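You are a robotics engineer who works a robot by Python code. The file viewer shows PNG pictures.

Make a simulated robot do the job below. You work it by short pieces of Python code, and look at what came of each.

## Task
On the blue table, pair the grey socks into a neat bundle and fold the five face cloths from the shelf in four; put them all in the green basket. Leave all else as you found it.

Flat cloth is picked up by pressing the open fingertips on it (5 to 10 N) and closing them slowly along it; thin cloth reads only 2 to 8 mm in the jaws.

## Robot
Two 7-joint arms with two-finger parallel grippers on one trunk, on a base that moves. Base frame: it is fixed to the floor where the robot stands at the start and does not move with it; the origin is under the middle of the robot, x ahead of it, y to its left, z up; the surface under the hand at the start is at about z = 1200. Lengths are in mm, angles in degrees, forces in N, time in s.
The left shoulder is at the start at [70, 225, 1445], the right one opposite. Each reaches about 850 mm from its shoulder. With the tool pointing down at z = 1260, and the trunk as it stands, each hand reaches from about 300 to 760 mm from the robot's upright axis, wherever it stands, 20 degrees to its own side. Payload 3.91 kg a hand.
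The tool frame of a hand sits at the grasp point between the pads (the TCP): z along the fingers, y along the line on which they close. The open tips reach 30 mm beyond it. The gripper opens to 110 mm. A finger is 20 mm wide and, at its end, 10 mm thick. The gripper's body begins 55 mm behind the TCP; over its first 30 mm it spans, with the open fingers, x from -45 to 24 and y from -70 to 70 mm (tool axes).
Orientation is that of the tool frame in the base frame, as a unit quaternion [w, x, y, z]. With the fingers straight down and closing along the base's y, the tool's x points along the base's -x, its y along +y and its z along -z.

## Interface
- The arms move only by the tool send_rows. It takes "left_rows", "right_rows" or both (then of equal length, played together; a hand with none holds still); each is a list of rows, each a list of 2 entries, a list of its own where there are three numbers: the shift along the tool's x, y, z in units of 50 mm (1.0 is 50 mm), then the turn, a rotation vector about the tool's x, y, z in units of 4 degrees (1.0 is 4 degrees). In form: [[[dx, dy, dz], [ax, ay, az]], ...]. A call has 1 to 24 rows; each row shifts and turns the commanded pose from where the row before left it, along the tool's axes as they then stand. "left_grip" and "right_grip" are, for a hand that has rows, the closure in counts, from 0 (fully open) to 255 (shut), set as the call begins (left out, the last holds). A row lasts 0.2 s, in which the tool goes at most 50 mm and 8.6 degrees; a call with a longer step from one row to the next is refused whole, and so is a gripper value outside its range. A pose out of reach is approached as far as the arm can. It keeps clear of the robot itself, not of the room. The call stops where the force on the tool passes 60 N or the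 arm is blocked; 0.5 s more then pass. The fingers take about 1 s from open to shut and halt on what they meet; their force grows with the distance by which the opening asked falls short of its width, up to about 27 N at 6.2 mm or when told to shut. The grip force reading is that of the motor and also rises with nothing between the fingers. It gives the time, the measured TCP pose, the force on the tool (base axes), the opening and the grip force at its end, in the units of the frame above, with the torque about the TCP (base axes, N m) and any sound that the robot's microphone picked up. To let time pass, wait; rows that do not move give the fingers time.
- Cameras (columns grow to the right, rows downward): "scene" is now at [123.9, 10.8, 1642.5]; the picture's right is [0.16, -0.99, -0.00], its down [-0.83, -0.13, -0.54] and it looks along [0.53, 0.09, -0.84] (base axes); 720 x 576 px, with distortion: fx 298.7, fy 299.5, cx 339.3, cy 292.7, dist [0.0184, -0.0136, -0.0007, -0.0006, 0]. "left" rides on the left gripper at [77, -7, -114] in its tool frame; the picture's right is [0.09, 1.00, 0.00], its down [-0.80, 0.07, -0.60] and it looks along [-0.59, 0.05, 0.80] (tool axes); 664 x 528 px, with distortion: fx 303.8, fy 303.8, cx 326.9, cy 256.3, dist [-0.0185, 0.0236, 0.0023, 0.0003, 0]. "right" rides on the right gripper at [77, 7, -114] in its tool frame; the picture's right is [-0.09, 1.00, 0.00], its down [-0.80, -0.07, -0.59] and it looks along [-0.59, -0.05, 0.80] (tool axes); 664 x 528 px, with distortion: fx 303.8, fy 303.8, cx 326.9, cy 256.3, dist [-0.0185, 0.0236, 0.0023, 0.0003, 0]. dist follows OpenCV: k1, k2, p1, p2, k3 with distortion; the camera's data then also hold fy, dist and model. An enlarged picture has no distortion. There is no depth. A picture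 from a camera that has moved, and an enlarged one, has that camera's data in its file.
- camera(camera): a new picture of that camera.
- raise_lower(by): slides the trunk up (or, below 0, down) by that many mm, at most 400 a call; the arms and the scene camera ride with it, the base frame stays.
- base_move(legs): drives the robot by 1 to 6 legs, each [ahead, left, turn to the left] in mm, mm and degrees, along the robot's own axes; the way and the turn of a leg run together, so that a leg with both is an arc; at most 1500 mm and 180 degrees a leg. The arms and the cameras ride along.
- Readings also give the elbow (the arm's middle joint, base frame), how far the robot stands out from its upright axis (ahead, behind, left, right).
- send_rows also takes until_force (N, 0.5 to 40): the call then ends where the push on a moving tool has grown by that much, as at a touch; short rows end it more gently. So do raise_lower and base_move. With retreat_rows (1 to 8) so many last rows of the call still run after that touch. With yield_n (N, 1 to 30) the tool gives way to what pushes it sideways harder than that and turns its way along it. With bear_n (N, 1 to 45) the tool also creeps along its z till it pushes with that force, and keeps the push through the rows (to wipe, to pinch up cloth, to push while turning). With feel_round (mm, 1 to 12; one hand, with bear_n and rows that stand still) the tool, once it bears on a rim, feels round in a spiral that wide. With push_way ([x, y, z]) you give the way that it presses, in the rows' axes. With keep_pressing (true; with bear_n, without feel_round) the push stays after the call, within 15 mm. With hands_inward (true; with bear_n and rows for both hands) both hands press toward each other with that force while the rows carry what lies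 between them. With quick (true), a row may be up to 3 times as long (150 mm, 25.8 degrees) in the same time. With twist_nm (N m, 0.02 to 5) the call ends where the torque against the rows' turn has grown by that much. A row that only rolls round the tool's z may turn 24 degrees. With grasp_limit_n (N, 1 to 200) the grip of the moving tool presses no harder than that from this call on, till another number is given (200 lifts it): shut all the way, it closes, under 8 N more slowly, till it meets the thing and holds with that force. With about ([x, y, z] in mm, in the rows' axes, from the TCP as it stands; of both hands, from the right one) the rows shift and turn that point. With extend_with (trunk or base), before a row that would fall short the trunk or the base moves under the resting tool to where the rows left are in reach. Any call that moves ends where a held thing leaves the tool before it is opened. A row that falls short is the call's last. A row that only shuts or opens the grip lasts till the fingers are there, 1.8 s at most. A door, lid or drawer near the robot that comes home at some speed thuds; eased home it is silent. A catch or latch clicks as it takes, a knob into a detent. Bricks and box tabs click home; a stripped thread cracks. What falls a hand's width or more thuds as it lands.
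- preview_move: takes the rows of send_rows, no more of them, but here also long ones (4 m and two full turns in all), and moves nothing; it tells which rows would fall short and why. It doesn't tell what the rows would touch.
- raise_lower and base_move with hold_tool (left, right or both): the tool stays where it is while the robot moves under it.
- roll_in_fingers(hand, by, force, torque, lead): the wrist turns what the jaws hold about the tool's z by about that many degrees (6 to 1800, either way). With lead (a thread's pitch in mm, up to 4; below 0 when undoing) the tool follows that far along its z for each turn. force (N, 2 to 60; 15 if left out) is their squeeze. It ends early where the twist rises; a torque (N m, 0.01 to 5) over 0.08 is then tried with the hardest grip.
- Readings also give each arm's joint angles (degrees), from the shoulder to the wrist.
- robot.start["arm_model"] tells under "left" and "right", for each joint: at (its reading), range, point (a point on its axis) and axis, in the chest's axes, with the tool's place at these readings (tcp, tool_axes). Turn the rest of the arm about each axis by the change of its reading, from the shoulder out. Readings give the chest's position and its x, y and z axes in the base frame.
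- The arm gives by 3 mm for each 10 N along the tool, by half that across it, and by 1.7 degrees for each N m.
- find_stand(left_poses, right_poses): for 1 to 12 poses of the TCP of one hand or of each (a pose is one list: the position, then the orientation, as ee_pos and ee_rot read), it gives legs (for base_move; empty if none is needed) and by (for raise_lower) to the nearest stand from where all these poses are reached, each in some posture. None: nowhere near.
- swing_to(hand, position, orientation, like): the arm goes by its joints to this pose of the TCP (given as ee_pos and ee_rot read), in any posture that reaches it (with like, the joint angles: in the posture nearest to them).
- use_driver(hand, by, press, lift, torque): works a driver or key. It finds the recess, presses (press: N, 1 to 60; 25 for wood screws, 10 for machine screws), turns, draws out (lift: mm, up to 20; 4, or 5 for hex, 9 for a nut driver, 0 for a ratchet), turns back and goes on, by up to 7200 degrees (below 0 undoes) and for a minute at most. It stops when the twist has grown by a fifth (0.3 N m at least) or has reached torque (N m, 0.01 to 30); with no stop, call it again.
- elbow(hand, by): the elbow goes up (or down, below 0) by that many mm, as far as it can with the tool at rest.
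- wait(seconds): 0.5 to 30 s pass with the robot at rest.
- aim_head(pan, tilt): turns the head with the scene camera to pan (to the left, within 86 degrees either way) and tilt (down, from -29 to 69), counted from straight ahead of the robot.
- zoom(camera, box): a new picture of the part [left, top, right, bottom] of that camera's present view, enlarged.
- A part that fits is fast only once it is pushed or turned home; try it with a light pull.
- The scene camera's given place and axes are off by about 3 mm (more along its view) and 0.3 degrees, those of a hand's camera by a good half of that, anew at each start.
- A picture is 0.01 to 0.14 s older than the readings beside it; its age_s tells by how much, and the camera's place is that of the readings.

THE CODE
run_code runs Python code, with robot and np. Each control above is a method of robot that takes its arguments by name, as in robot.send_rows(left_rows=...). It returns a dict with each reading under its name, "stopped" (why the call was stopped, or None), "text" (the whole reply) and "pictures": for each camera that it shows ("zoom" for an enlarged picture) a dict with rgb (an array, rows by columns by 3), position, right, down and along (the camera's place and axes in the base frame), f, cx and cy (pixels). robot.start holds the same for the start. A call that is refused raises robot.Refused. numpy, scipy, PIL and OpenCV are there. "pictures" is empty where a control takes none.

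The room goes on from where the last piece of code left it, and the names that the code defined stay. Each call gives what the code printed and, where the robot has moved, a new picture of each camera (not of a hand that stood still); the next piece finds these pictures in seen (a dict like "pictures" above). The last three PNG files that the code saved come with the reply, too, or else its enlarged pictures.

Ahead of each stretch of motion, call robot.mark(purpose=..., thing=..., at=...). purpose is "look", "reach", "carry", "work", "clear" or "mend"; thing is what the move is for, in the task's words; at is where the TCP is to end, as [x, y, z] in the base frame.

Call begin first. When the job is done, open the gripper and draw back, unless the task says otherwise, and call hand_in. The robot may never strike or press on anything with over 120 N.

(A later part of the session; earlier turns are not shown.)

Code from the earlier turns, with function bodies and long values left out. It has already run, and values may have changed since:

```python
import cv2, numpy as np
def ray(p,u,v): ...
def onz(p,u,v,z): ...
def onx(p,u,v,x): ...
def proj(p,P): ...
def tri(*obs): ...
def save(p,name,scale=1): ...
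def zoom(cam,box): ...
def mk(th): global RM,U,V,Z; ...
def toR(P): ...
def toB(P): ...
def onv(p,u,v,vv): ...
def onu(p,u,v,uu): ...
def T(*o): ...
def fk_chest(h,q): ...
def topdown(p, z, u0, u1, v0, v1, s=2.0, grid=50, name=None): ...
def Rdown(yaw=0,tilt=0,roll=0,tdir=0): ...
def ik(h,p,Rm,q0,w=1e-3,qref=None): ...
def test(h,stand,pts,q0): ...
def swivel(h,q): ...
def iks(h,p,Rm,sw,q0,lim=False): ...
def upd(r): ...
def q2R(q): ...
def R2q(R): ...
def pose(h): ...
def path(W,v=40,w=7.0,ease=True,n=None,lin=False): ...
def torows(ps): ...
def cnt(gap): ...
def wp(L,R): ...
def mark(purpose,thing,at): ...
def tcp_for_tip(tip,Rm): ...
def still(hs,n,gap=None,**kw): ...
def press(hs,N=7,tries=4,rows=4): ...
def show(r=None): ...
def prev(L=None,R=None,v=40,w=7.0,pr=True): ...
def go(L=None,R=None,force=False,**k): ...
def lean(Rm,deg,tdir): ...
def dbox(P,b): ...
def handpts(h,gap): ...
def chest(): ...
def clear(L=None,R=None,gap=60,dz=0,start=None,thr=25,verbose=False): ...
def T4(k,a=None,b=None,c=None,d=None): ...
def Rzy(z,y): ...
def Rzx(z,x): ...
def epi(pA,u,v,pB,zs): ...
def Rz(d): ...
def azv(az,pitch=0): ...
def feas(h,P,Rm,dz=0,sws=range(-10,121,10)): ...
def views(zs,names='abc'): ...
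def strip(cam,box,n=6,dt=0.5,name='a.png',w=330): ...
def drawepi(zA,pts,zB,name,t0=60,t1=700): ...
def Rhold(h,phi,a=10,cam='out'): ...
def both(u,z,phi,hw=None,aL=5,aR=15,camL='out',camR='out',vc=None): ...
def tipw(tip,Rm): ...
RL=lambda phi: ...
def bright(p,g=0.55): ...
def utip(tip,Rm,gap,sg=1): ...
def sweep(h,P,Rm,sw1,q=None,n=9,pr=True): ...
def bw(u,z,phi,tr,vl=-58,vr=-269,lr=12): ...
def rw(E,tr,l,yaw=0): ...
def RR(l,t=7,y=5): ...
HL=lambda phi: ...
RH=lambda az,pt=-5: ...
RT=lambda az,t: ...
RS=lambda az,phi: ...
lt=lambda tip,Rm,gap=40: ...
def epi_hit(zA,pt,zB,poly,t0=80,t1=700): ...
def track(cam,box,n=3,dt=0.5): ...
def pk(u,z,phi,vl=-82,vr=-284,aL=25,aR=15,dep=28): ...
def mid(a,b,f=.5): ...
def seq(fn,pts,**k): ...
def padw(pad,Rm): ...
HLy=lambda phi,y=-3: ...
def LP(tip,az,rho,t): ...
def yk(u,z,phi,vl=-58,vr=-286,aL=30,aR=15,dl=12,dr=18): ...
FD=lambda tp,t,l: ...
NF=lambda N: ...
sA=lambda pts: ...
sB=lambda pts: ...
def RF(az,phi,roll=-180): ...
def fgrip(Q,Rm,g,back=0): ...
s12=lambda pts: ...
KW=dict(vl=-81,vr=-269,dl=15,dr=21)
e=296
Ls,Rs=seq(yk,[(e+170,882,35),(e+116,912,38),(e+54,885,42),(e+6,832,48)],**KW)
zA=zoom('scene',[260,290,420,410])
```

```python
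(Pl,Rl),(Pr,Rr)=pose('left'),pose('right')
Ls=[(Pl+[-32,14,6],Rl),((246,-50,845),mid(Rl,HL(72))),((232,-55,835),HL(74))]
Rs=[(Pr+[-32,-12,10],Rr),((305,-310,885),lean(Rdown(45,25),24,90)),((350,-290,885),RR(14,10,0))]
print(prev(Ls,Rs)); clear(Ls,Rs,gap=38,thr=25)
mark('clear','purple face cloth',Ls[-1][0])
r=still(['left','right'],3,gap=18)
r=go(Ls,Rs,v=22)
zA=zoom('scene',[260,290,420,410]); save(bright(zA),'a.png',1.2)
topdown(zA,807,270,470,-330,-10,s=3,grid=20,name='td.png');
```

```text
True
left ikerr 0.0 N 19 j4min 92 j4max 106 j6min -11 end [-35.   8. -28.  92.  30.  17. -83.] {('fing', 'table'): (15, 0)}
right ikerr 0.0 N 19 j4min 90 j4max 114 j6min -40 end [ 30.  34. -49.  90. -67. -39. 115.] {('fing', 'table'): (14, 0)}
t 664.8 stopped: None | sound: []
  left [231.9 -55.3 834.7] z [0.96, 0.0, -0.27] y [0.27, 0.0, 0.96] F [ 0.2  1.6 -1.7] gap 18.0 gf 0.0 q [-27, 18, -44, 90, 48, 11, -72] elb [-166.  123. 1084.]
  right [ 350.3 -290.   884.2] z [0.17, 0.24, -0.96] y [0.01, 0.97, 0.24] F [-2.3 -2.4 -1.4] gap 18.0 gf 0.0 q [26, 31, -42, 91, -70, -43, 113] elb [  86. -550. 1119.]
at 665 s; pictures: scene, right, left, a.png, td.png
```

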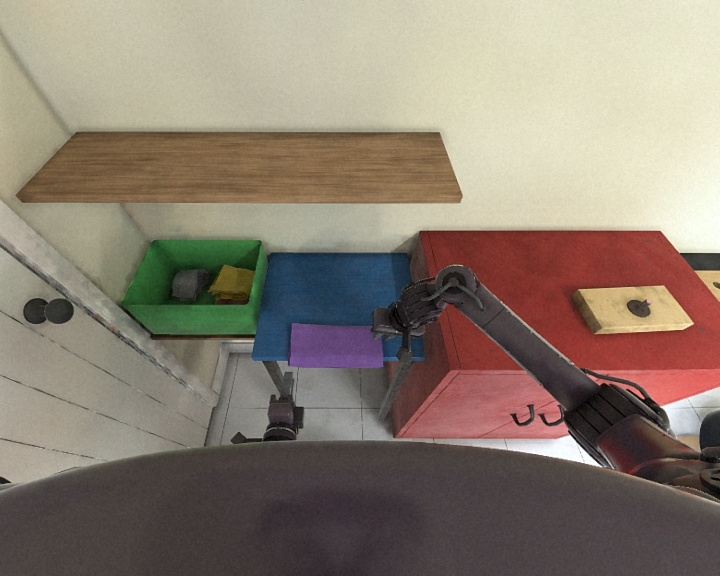

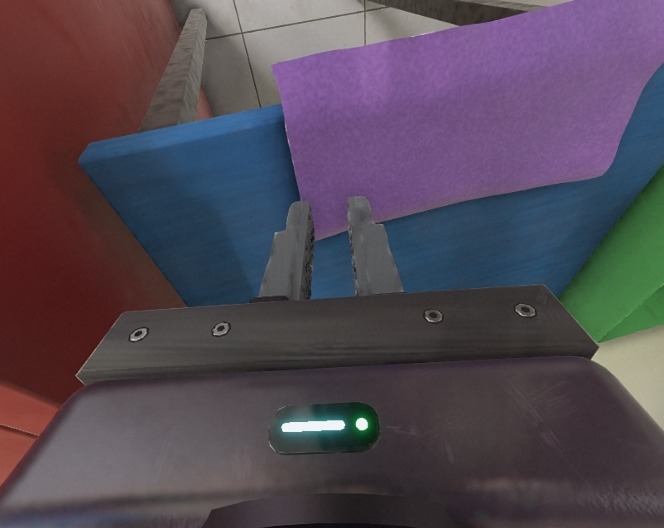

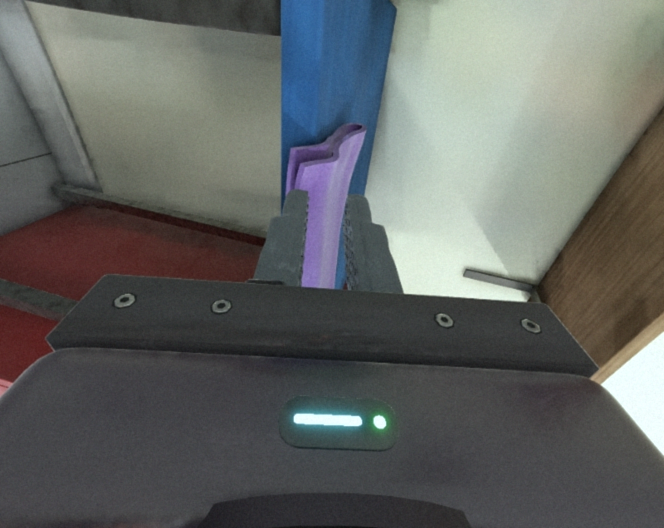

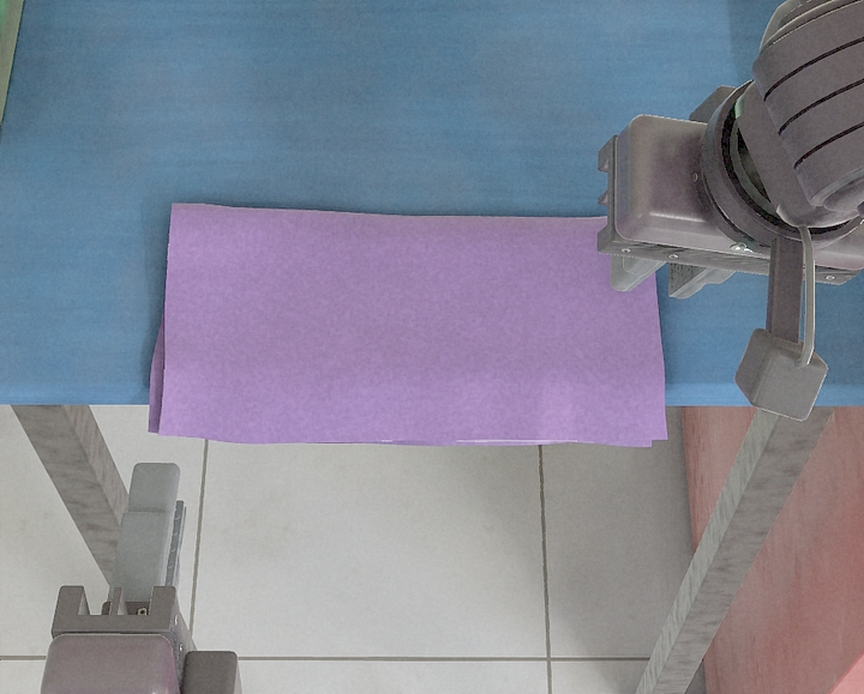

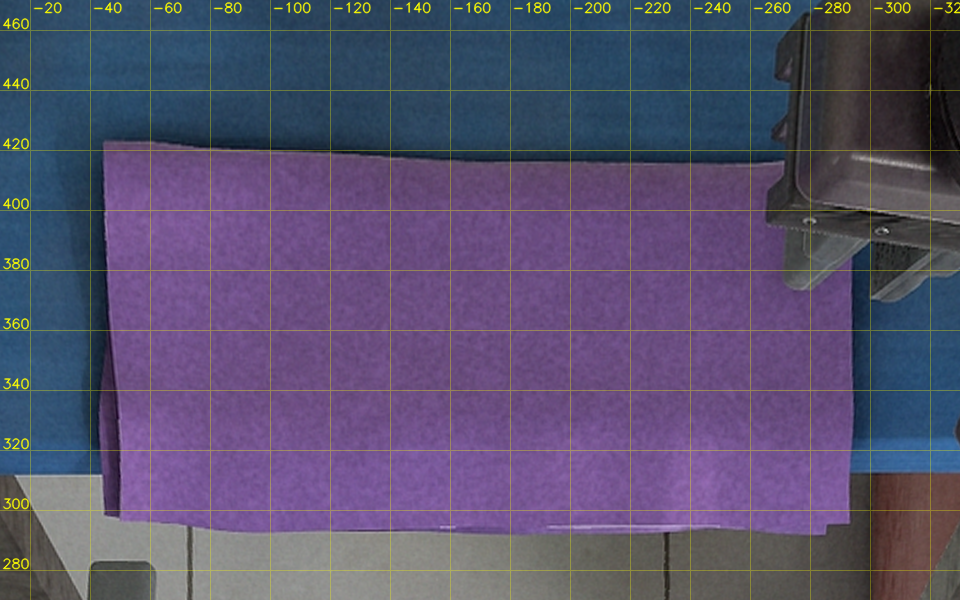

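```python
pr_=seen['right']
zB=zoom('right',[240,40,400,250]); save(bright(zB),'b.png',1.2)
for p_ in ((273,66),(283,110),(291,150),(299,195),(316,240)): print(toR(onz(pr_,*p_,807)).round(0))
def desc(Rm):
    z=Rm[:,2]; return 'lean %.0f tilt %.0f y'%(np.degrees(np.arctan2(z[1],-z[2])),np.degrees(np.arcsin(z[0])))+str(Rm[:,1].round(2))
for k,v in list(globals().items()):
    try:
        if isinstance(v,list) and len(v)>=2 and all(isinstance(x,tuple) and len(x)==2 and np.shape(x[1])==(3,3) for x in v):
            if all(x[1][2,2]<-.6 and abs(x[1][1,1])>.6 for x in v): print(k,[(tuple((np.array(x[0])+30*x[1][:,2]).round(0).astype(int).tolist()),desc(x[1])) for x in v])
    except Exception as ex: pass
```

```text
[ 296. -293.  807.]
[ 317. -292.  807.]
[ 341. -292.  807.]
[ 374. -292.  807.]
[ 418. -286.  807.]
WR [((274, -270, 933), 'lean 12 tilt 20 y[-0.   1.   0.2]'), ((342, -270, 893), 'lean 12 tilt 18 y[-0.   1.   0.2]'), ((433, -270, 857), 'lean 12 tilt 14 y[-0.   1.   0.2]'), ((503, -269, 843), 'lean 12 tilt 12 y[-0.   1.   0.2]')]
W1 [((372, -234, 846), 'lean 5 tilt 10 y[0.  1.  0.1]'), ((372, -231, 811), 'lean 5 tilt 10 y[0.  1.  0.1]')]
W2 [((359, -246, 848), 'lean 6 tilt 10 y[0.  1.  0.1]'), ((361, -180, 893), 'lean 5 tilt 11 y[0.  1.  0.1]'), ((363, -112, 873), 'lean 3 tilt 12 y[0.  1.  0.1]'), ((365, -83, 846), 'lean 1 tilt 12 y[0. 1. 0.]'), ((366, -73, 828), 'lean 0 tilt 12 y[0. 1. 0.]')]
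W3 [((365, -54, 838), 'lean -0 tilt 12 y[0. 1. 0.]'), ((365, -50, 862), 'lean -0 tilt 12 y[0. 1. 0.]'), ((370, -81, 906), 'lean 5 tilt 20 y[-0.   1.   0.1]'), ((361, -171, 950), 'lean 10 tilt 33 y[-0.3  1.   0. ]')]
W0 [((335, 0, 891), 'lean 7 tilt 35 y[0.5 0.7 0.5]'), ((380, -15, 856), 'lean -5 tilt 10 y[ 0.   1.  -0.1]'), ((383, -18, 811), 'lean -5 tilt 10 y[ 0.   1.  -0.1]')]
V0 [((416, -301, 893), 'lean 8 tilt 12 y[0.1 1.  0.1]'), ((461, -337, 887), 'lean 10 tilt 18 y[-0.   1.   0.2]'), ((475, -346, 884), 'lean 12 tilt 20 y[-0.   1.   0.2]')]
Wfix [((490, 150, 880), 'lean -3 tilt 26 y[ 0.   1.  -0.1]'), ((503, 150, 828), 'lean -4 tilt 15 y[ 0.   1.  -0.1]'), ((503, 150, 780), 'lean -5 tilt 8 y[ 0.   1.  -0.1]'), ((503, 150, 743), 'lean -6 tilt 5 y[ 0.   1.  -0.1]'), ((508, 120, 746), 'lean -17 tilt 5 y[ 0.   1.  -0.3]')]
Wd [((500, 147, 830), 'lean -4 tilt 15 y[ 0.   1.  -0.1]'), ((499, 147, 780), 'lean -5 tilt 6 y[ 0.   1.  -0.1]'), ((498, 147, 742), 'lean -6 tilt 3 y[ 0.   1.  -0.1]')]
Wp [((499, 132, 738), 'lean -13 tilt 3 y[ 0.   1.  -0.2]'), ((499, 118, 739), 'lean -21 tilt 3 y[ 0.   0.9 -0.4]')]
Lq [((574, 301, 1226), 'lean 52 tilt 12 y[-0.1 -0.6 -0.8]'), ((578, 314, 1221), 'lean 52 tilt 12 y[-0.1 -0.6 -0.8]'), ((582, 330, 1220), 'lean 52 tilt 12 y[-0.1 -0.6 -0.8]')]
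at 665 s; pictures: b.png
```

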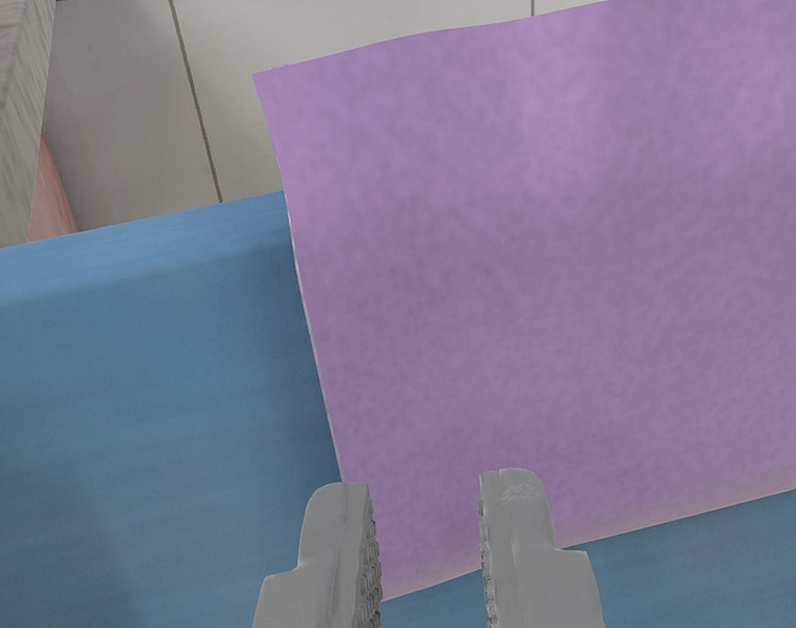

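```python
Rp=RR(6,10,-2)
W1=[tipw((357,-280,842),RR(8,10,-1)),tipw((357,-276,811),Rp)]
mark('reach','purple face cloth',W1[-1][0])
r=go(None,W1,gr=38,v=18,quiet=True)
r=press(['right'],8); show(r)
r=still(['right'],7,gap=0,bear_n=8); show(r)
zB=zoom('right',[240,60,420,270]); save(bright(zB),'b.png',1.2)
zA=zoom('scene',[340,310,420,380]); save(bright(zA),'a.png',1.0)
```

```text
t 667.5 stopped: None | sound: []
  left [231.6 -55.3 834.9] z [0.96, 0.0, -0.27] y [0.27, -0.0, 0.96] F [ 0.2  1.5 -1.3] gap 18.0 gf 0.2 q [-27, 18, -44, 90, 48, 11, -72] elb [-166.  123. 1084.]
  right [ 353.2 -278.7  834.2] z [0.18, 0.11, -0.98] y [0.03, 0.99, 0.11] F [-2.1 -1.7  7.4] gap 37.7 gf 0.0 q [28, 26, -50, 82, -61, -50, 108] elb [  96. -523. 1111.]
t 670.0 stopped: None | sound: []
  left [231.9 -54.9 834.8] z [0.96, -0.0, -0.27] y [0.27, 0.0, 0.96] F [-0.1  1.4 -1.5] gap 18.0 gf 0.2 q [-27, 18, -44, 90, 48, 11, -72] elb [-166.  123. 1084.]
  right [ 355.1 -277.2  837.8] z [0.18, 0.11, -0.98] y [0.03, 0.99, 0.11] F [0.1 2.  7.9] gap 6.1 gf 18.5 q [28, 26, -49, 82, -62, -50, 108] elb [  96. -524. 1111.]
at 670 s; pictures: scene, right, b.png, a.png
```

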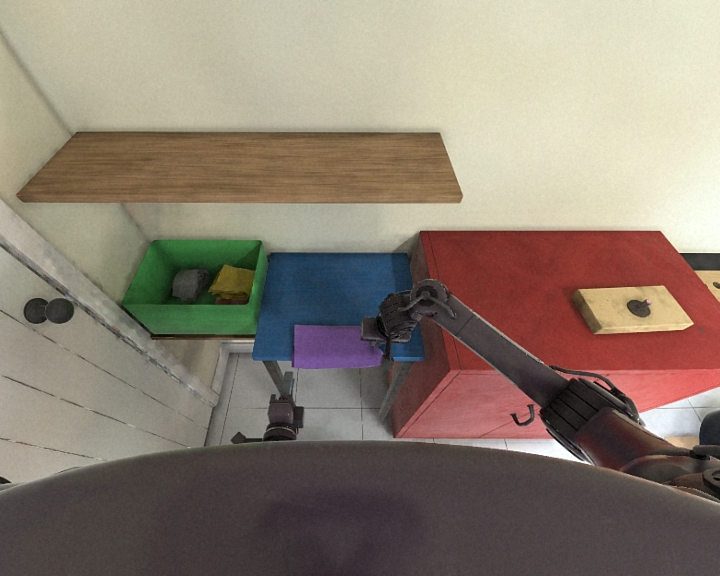

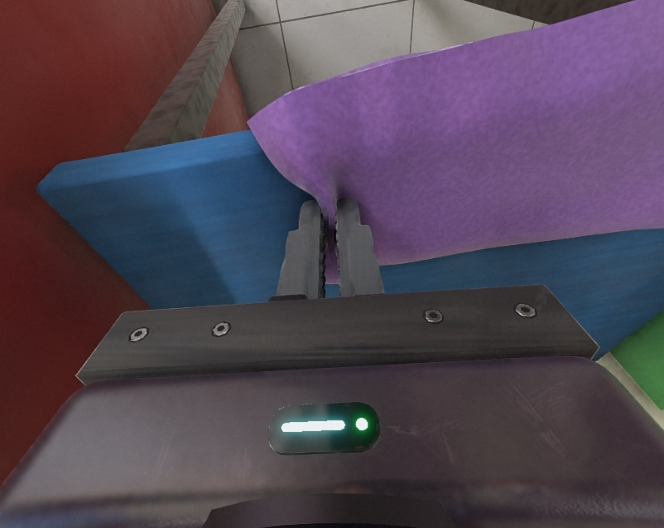

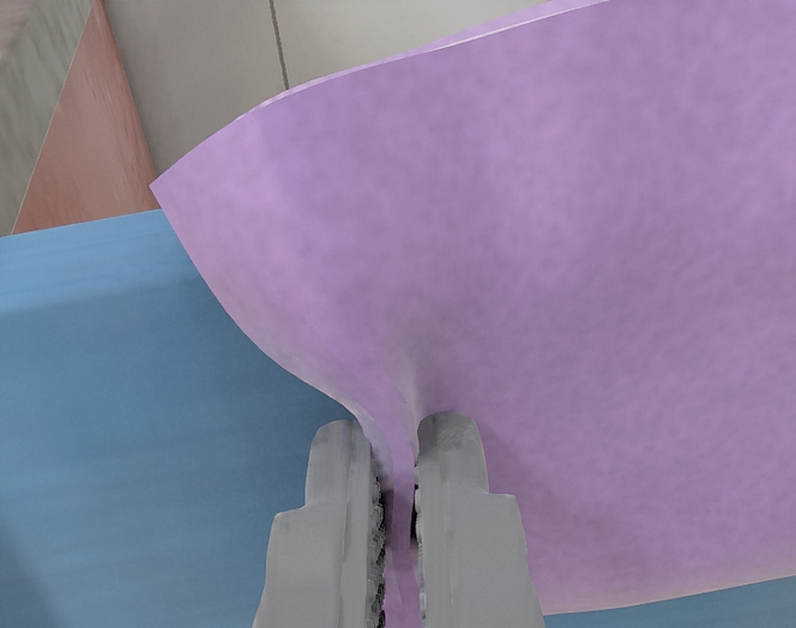

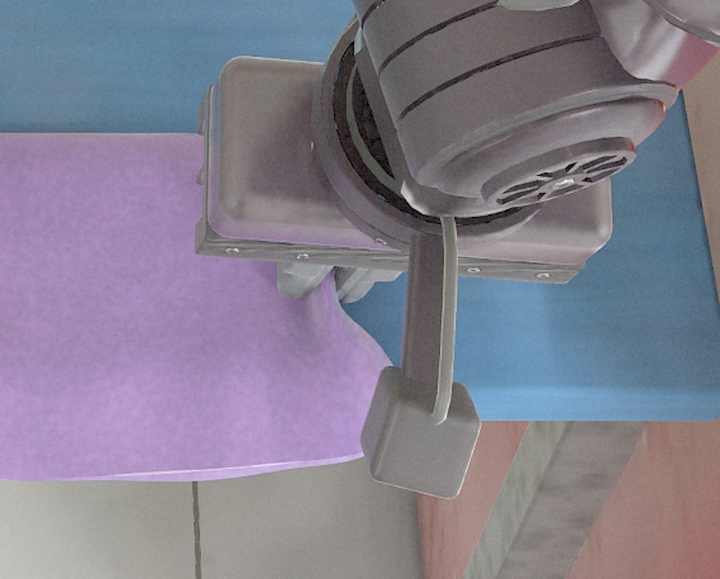

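```python
zA=zoom('scene',[260,290,420,410]); topdown(zA,807,270,470,-330,-10,s=3,grid=20,name='td.png')
mark('work','purple face cloth',(359,-85,858))
Wa=[tipw((359,-255,848),RR(6,10,-2)),tipw((360,-190,893),RR(5,11,-2))]
r=go(None,Wa,v=18)
zB=zoom('right',[180,20,480,290]); save(bright(zB),'b.png',1.2)
zC=zoom('left',[240,100,460,290]); save(bright(zC),'c.png',1.2)
```

```text
t 672.1 stopped: None | sound: []
  left [232.2 -54.7 834.7] z [0.96, 0.0, -0.27] y [0.27, 0.0, 0.96] F [-0.5  1.4 -1.7] gap 18.0 gf 0.1 q [-27, 18, -44, 90, 48, 11, -72] elb [-166.  123. 1084.]
  right [ 352.6 -192.7  917.1] z [0.19, 0.08, -0.98] y [0.03, 1.0, 0.08] F [ 0.3 -1.4 -1.7] gap 5.4 gf 16.9 q [42, 16, -58, 83, -83, -53, 138] elb [ 161. -469. 1138.]
  !! right off by 5.5
at 672 s; pictures: scene, right, td.png, b.png, c.png
```

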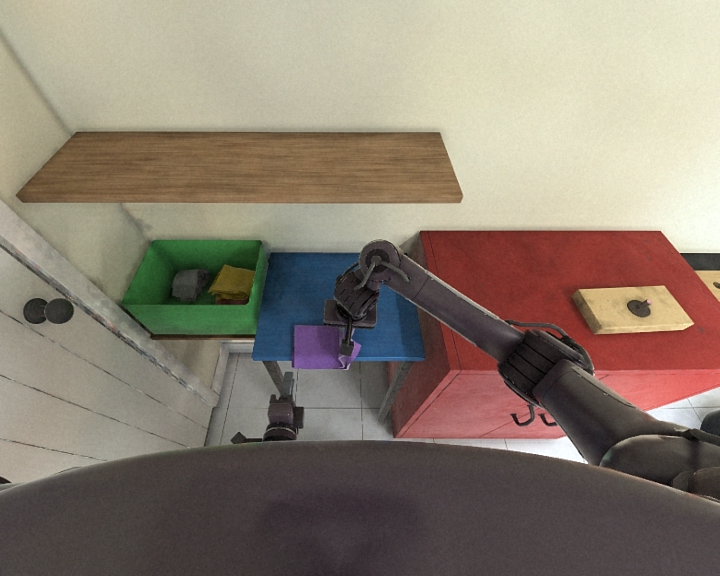

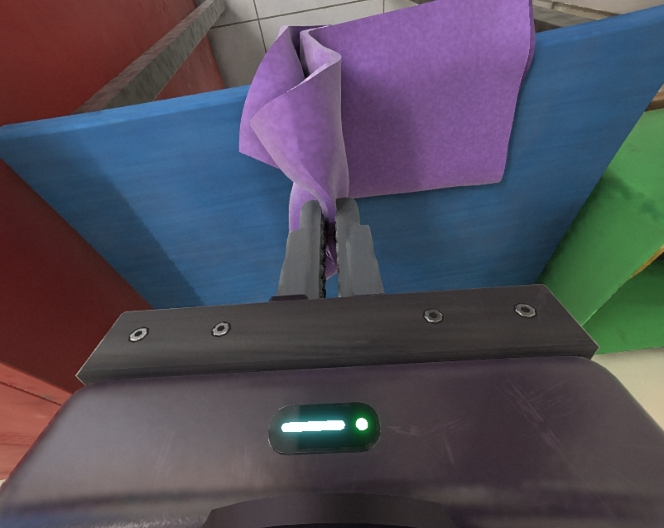

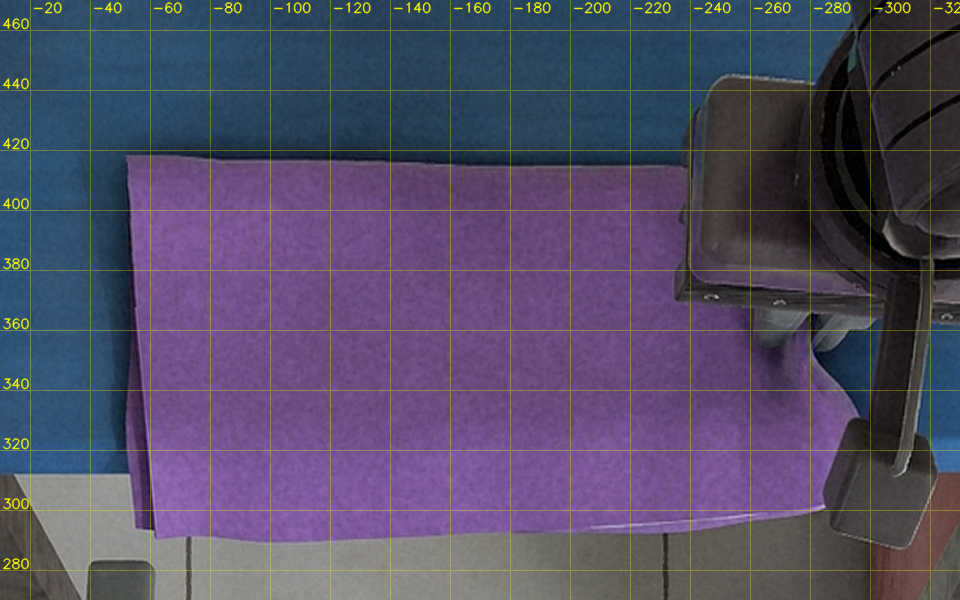

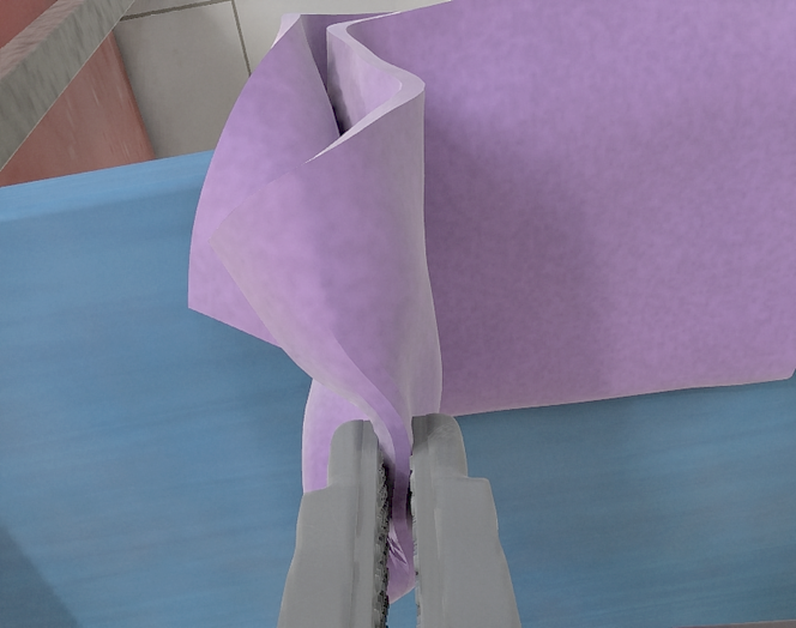

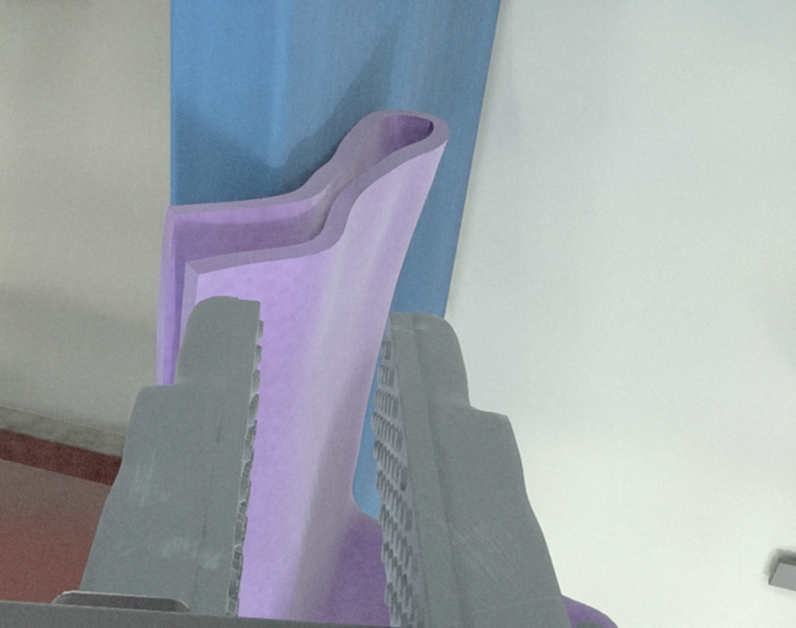

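```python
zA=zoom('scene',[315,310,385,380]); save(bright(zA),'a.png',1.2)
zB2=zoom('right',[270,160,390,290]); save(bright(zB2),'b2.png',1.2)
pl_=robot.camera(camera='left')['pictures']['left']; save(bright(pl_),'l.png')
print(T((zB,188/1.2,308/1.2),(zA,*proj(zA,toB(np.array([[330,-240,830.]])))[0])))
```

```text
(array([ 332.9, -238. ,  840.3]), [7.0, 7.0])
at 672 s; pictures: a.png, b2.png, l.png
```

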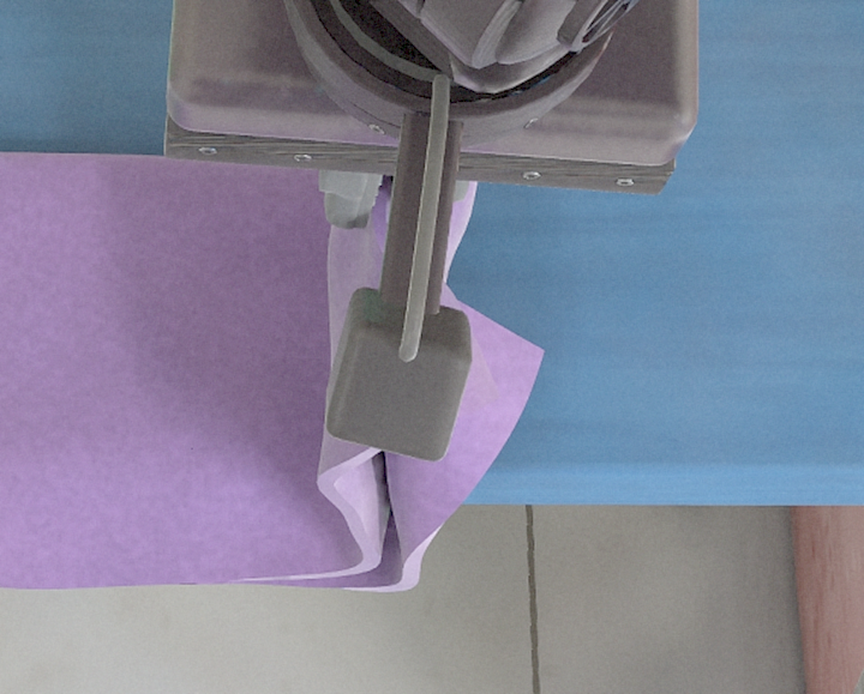

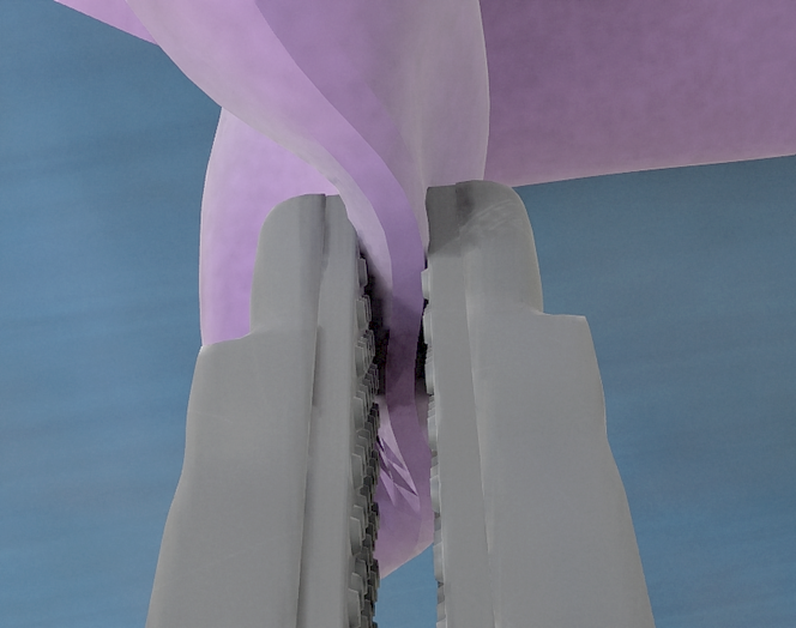

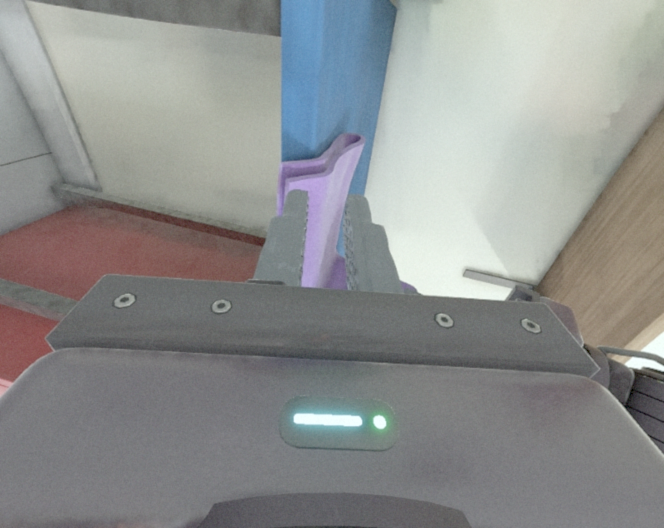

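```python
mark('mend','purple face cloth',(353,-277,845))
Wb=[tipw((359,-232,872),RR(6,10,-2)),tipw((358,-266,842),RR(6,8,-2)),tipw((357,-277,822),RR(6,7,-2))]
r=go(None,Wb,v=13)
zB=zoom('right',[180,40,480,290]); save(bright(zB),'b.png',1.2)
zA=zoom('scene',[260,290,420,410]); save(bright(zA),'a.png',1.2)
```

```text
t 674.9 stopped: None | sound: []
  left [232.1 -55.2 834.7] z [0.96, -0.0, -0.27] y [0.27, 0.0, 0.96] F [-0.5  1.3 -1.4] gap 18.0 gf 0.1 q [-27, 18, -44, 90, 48, 11, -72] elb [-166.  123. 1084.]
  right [ 353.1 -280.3  851.3] z [0.12, 0.11, -0.99] y [0.04, 0.99, 0.12] F [0.3 1.4 0.3] gap 5.4 gf 17.0 q [41, 30, -64, 82, -67, -39, 123] elb [ 139. -538. 1150.]
at 675 s; pictures: scene, right, b.png, a.png
```

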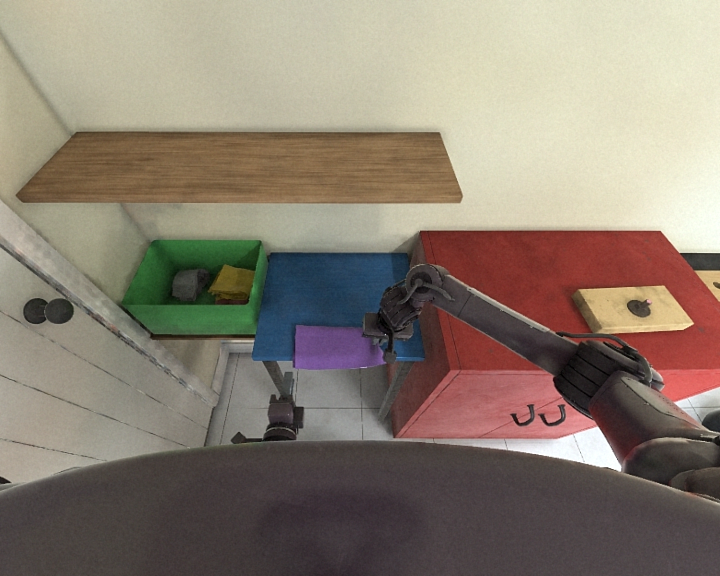

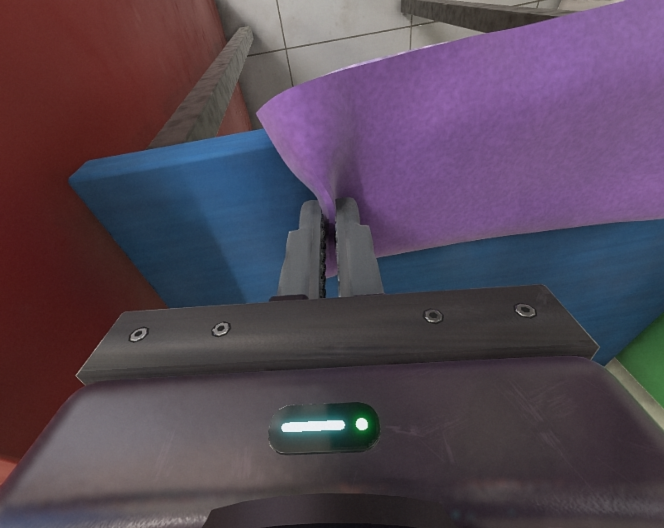

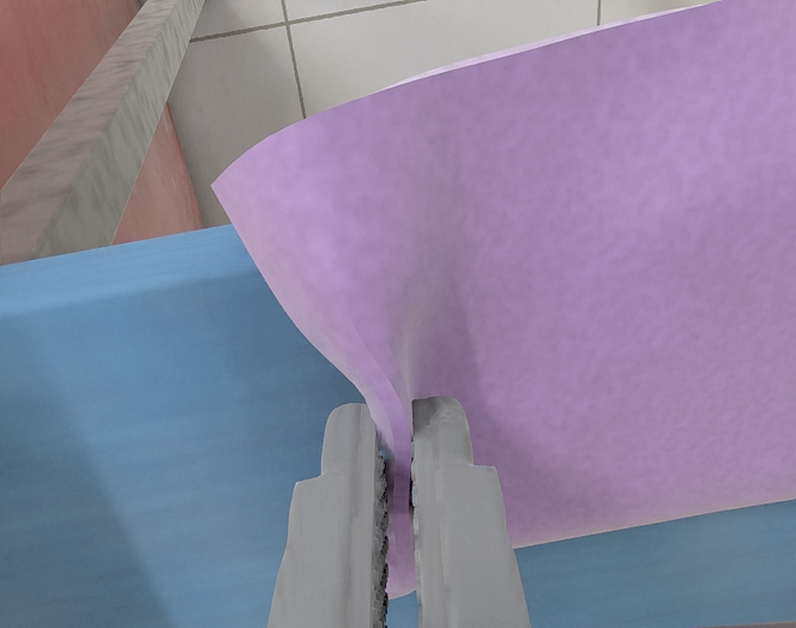

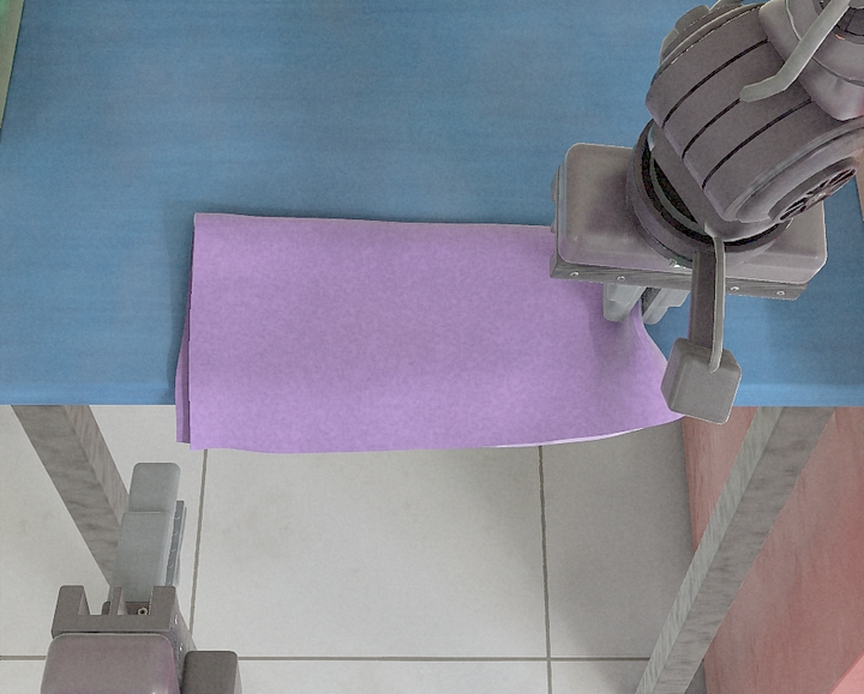

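```python
r=go(None,[tipw((357,-284,830),RR(6,5,-2)),tipw((357,-292,846),RR(5,3,-2))],gr=52,n=6)
zB=zoom('right',[230,50,430,290]); save(bright(zB),'b.png',1.3)
zA=zoom('scene',[340,310,420,380]); save(bright(zA),'a.png',1.2)
zC=zoom('left',[260,200,380,300]); save(bright(zC),'c.png',1.0)
```

```text
t 676.7 stopped: None | sound: []
  left [232.1 -55.3 834.7] z [0.96, -0.0, -0.27] y [0.27, 0.0, 0.96] F [-0.4  1.2 -1.3] gap 18.0 gf 0.1 q [-27, 18, -44, 90, 48, 11, -72] elb [-166.  124. 1084.]
  right [ 355.2 -295.2  876.1] z [0.05, 0.09, -1.0] y [0.03, 1.0, 0.09] F [-0.3 -1.  -1.9] gap 52.4 gf 0.1 q [46, 30, -64, 82, -76, -35, 129] elb [ 154. -539. 1165.]
at 677 s; pictures: scene, right, b.png, a.png, c.png
```

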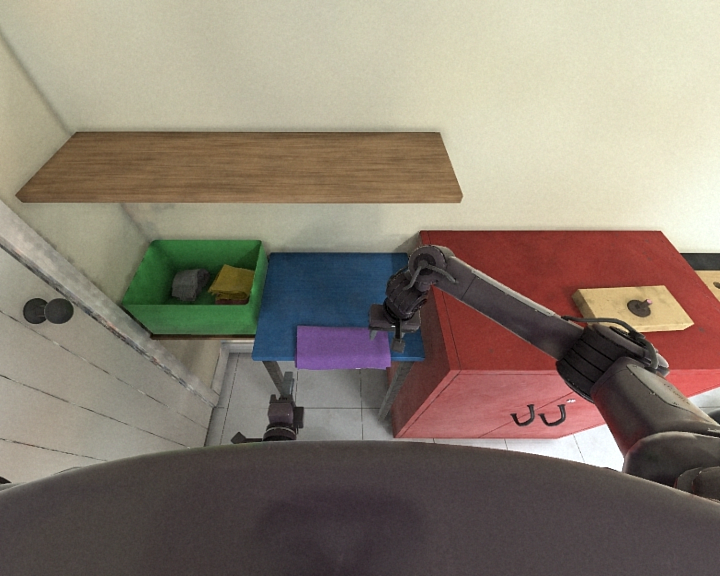

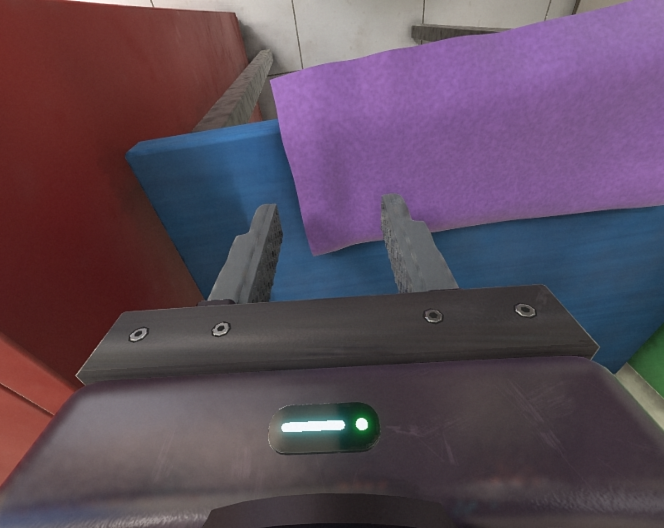

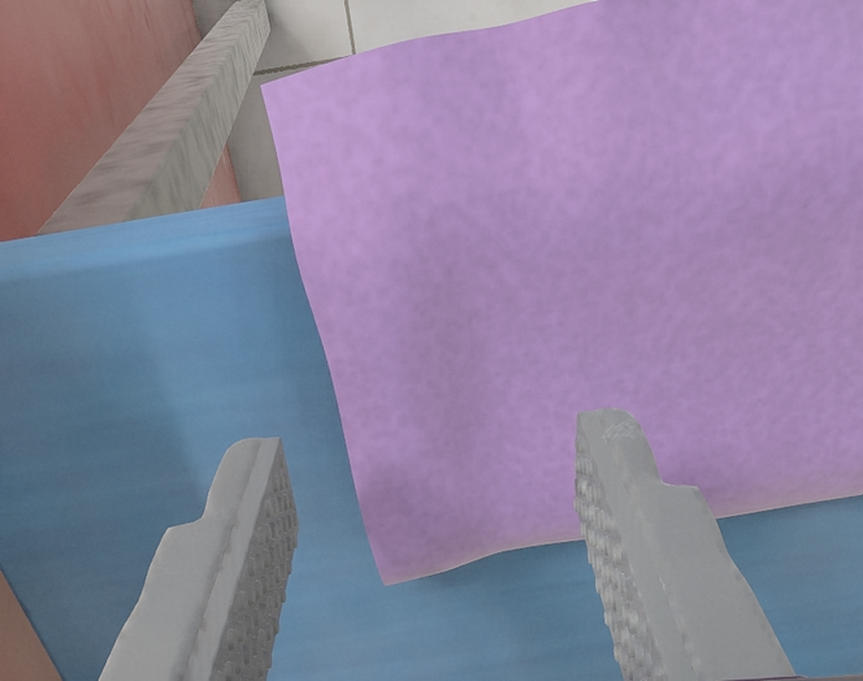

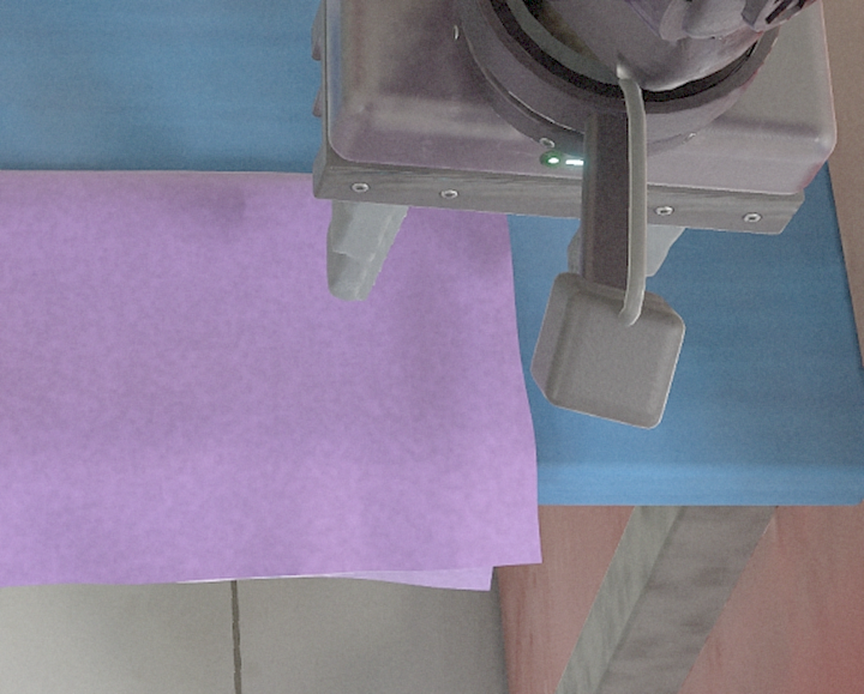

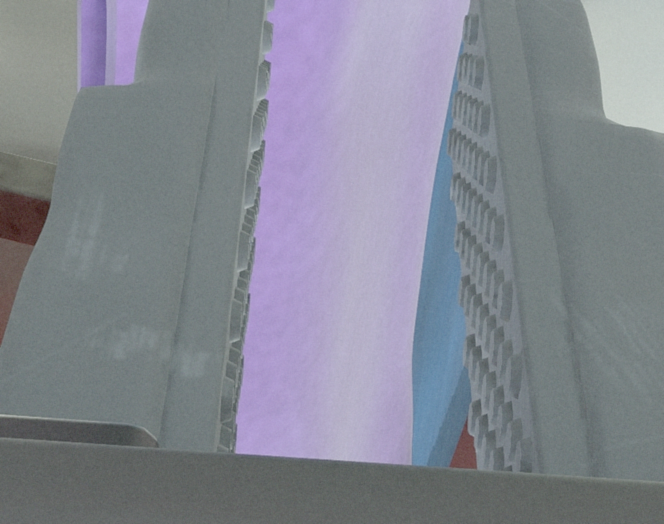

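```python
for p_ in ((261,86),(298,262),(322,335),(340,400),(385,583)): print(toR(onz(zB,p_[0]/1.3,p_[1]/1.3,807)).round(0))
print('scene top corner',toR(onz(zA,541/1.2,562/1.2,806)).round(0),'bottom',toR(onz(zA,490/1.2,590/1.2,800)).round(0),toR(onz(zA,490/1.2,590/1.2,794)).round(0))
zA=zoom('scene',[260,290,420,410]); topdown(zA,807,270,470,-330,-10,s=3,grid=20,name='td.png')
for tl in (0,3,6):
    Rp=RR(10,tl,-2); W1=[tipw((356,-279,830),Rp),tipw((356,-277,812),Rp)]; print(tl,prev(None,W1)); clear(None,W1,gap=58,thr=10)
```

```text
[ 298. -312.  807.]
[ 329. -312.  807.]
[ 345. -310.  807.]
[ 361. -309.  807.]
[ 416. -307.  807.]
scene top corner [ 297. -313.  806.] bottom [ 292. -300.  800.] [ 294. -301.  794.]
0 True
right ikerr 0.0 N 3 j4min 73 j4max 80 j6min -33 end [ 48.  28. -73.  73. -67. -24. 124.] {('fing', 'table'): (5, 2)}
3 True
right ikerr 0.0 N 3 j4min 77 j4max 80 j6min -33 end [ 47.  30. -73.  77. -64. -27. 124.] {('fing', 'table'): (5, 2)}
6 True
right ikerr 0.0 N 3 j4min 80 j4max 83 j6min -33 end [ 46.  32. -73.  80. -61. -29. 124.] {('fing', 'table'): (4, 2)}
at 677 s; pictures: scene, td.png
```

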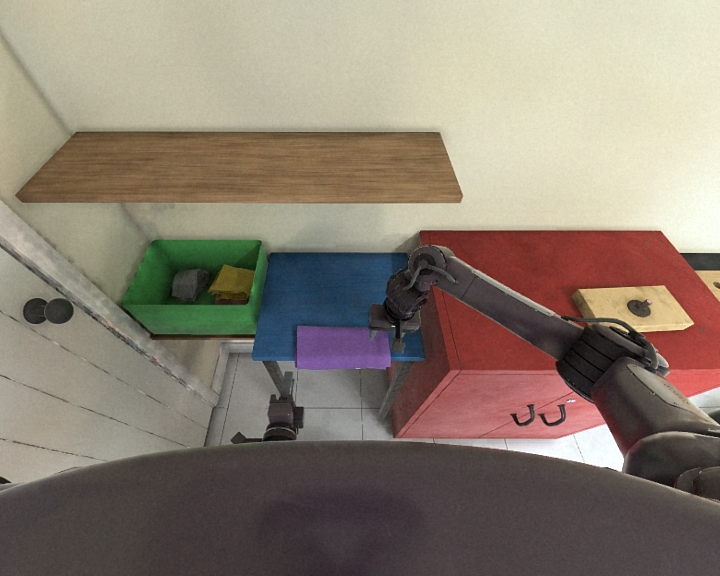

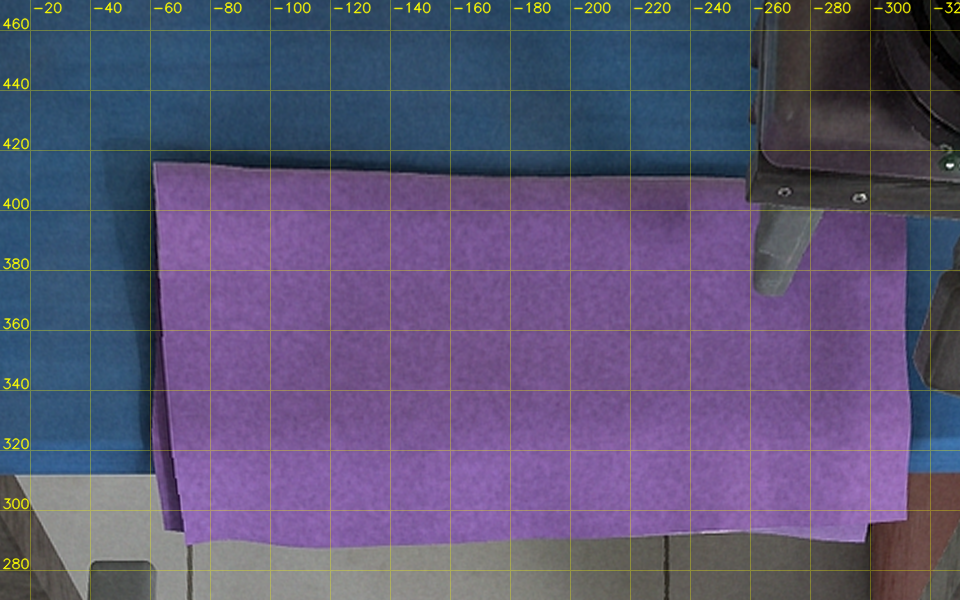

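```python
Rp=RR(10,1,-1)
W1=[tipw((356,-289,830),Rp),tipw((356,-286.5,811),Rp)]
mark('mend','purple face cloth',W1[-1][0])
r=go(None,W1,gr=58,v=12,quiet=True)
r=press(['right'],9); show(r)
zB0=zoom('right',[230,50,430,290]); save(bright(zB0),'b0.png',1.0)
r=still(['right'],8,gap=0,bear_n=9); show(r)
zB=zoom('right',[240,60,420,270]); save(bright(zB),'b.png',1.2)
zA=zoom('scene',[340,310,420,380]); save(bright(zA),'a.png',1.0)
```

```text
t 679.0 stopped: None | sound: []
  left [231.8 -55.3 834.9] z [0.96, -0.0, -0.27] y [0.27, 0.0, 0.96] F [-0.3  1.2 -1.3] gap 18.0 gf 0.1 q [-27, 18, -44, 90, 48, 11, -72] elb [-166.  123. 1084.]
  right [ 355.8 -290.7  836.2] z [0.02, 0.16, -0.99] y [0.02, 0.99, 0.17] F [-2.9 -2.3  9.1] gap 57.5 gf 0.1 q [42, 29, -65, 74, -68, -30, 118] elb [ 146. -533. 1154.]
t 682.2 stopped: None | sound: []
  left [231.7 -55.2 834.9] z [0.96, -0.0, -0.27] y [0.27, 0.0, 0.96] F [-0.9  1.2 -1.6] gap 18.0 gf 0.0 q [-27, 18, -44, 90, 48, 11, -72] elb [-166.  123. 1084.]
  right [ 356.9 -288.5  833.9] z [0.02, 0.17, -0.98] y [0.02, 0.98, 0.18] F [-1.1 -1.1 10.4] gap 11.6 gf 27.1 q [42, 29, -65, 74, -67, -30, 118] elb [ 145. -532. 1152.]
at 682 s; pictures: scene, right, b0.png, b.png, a.png
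```

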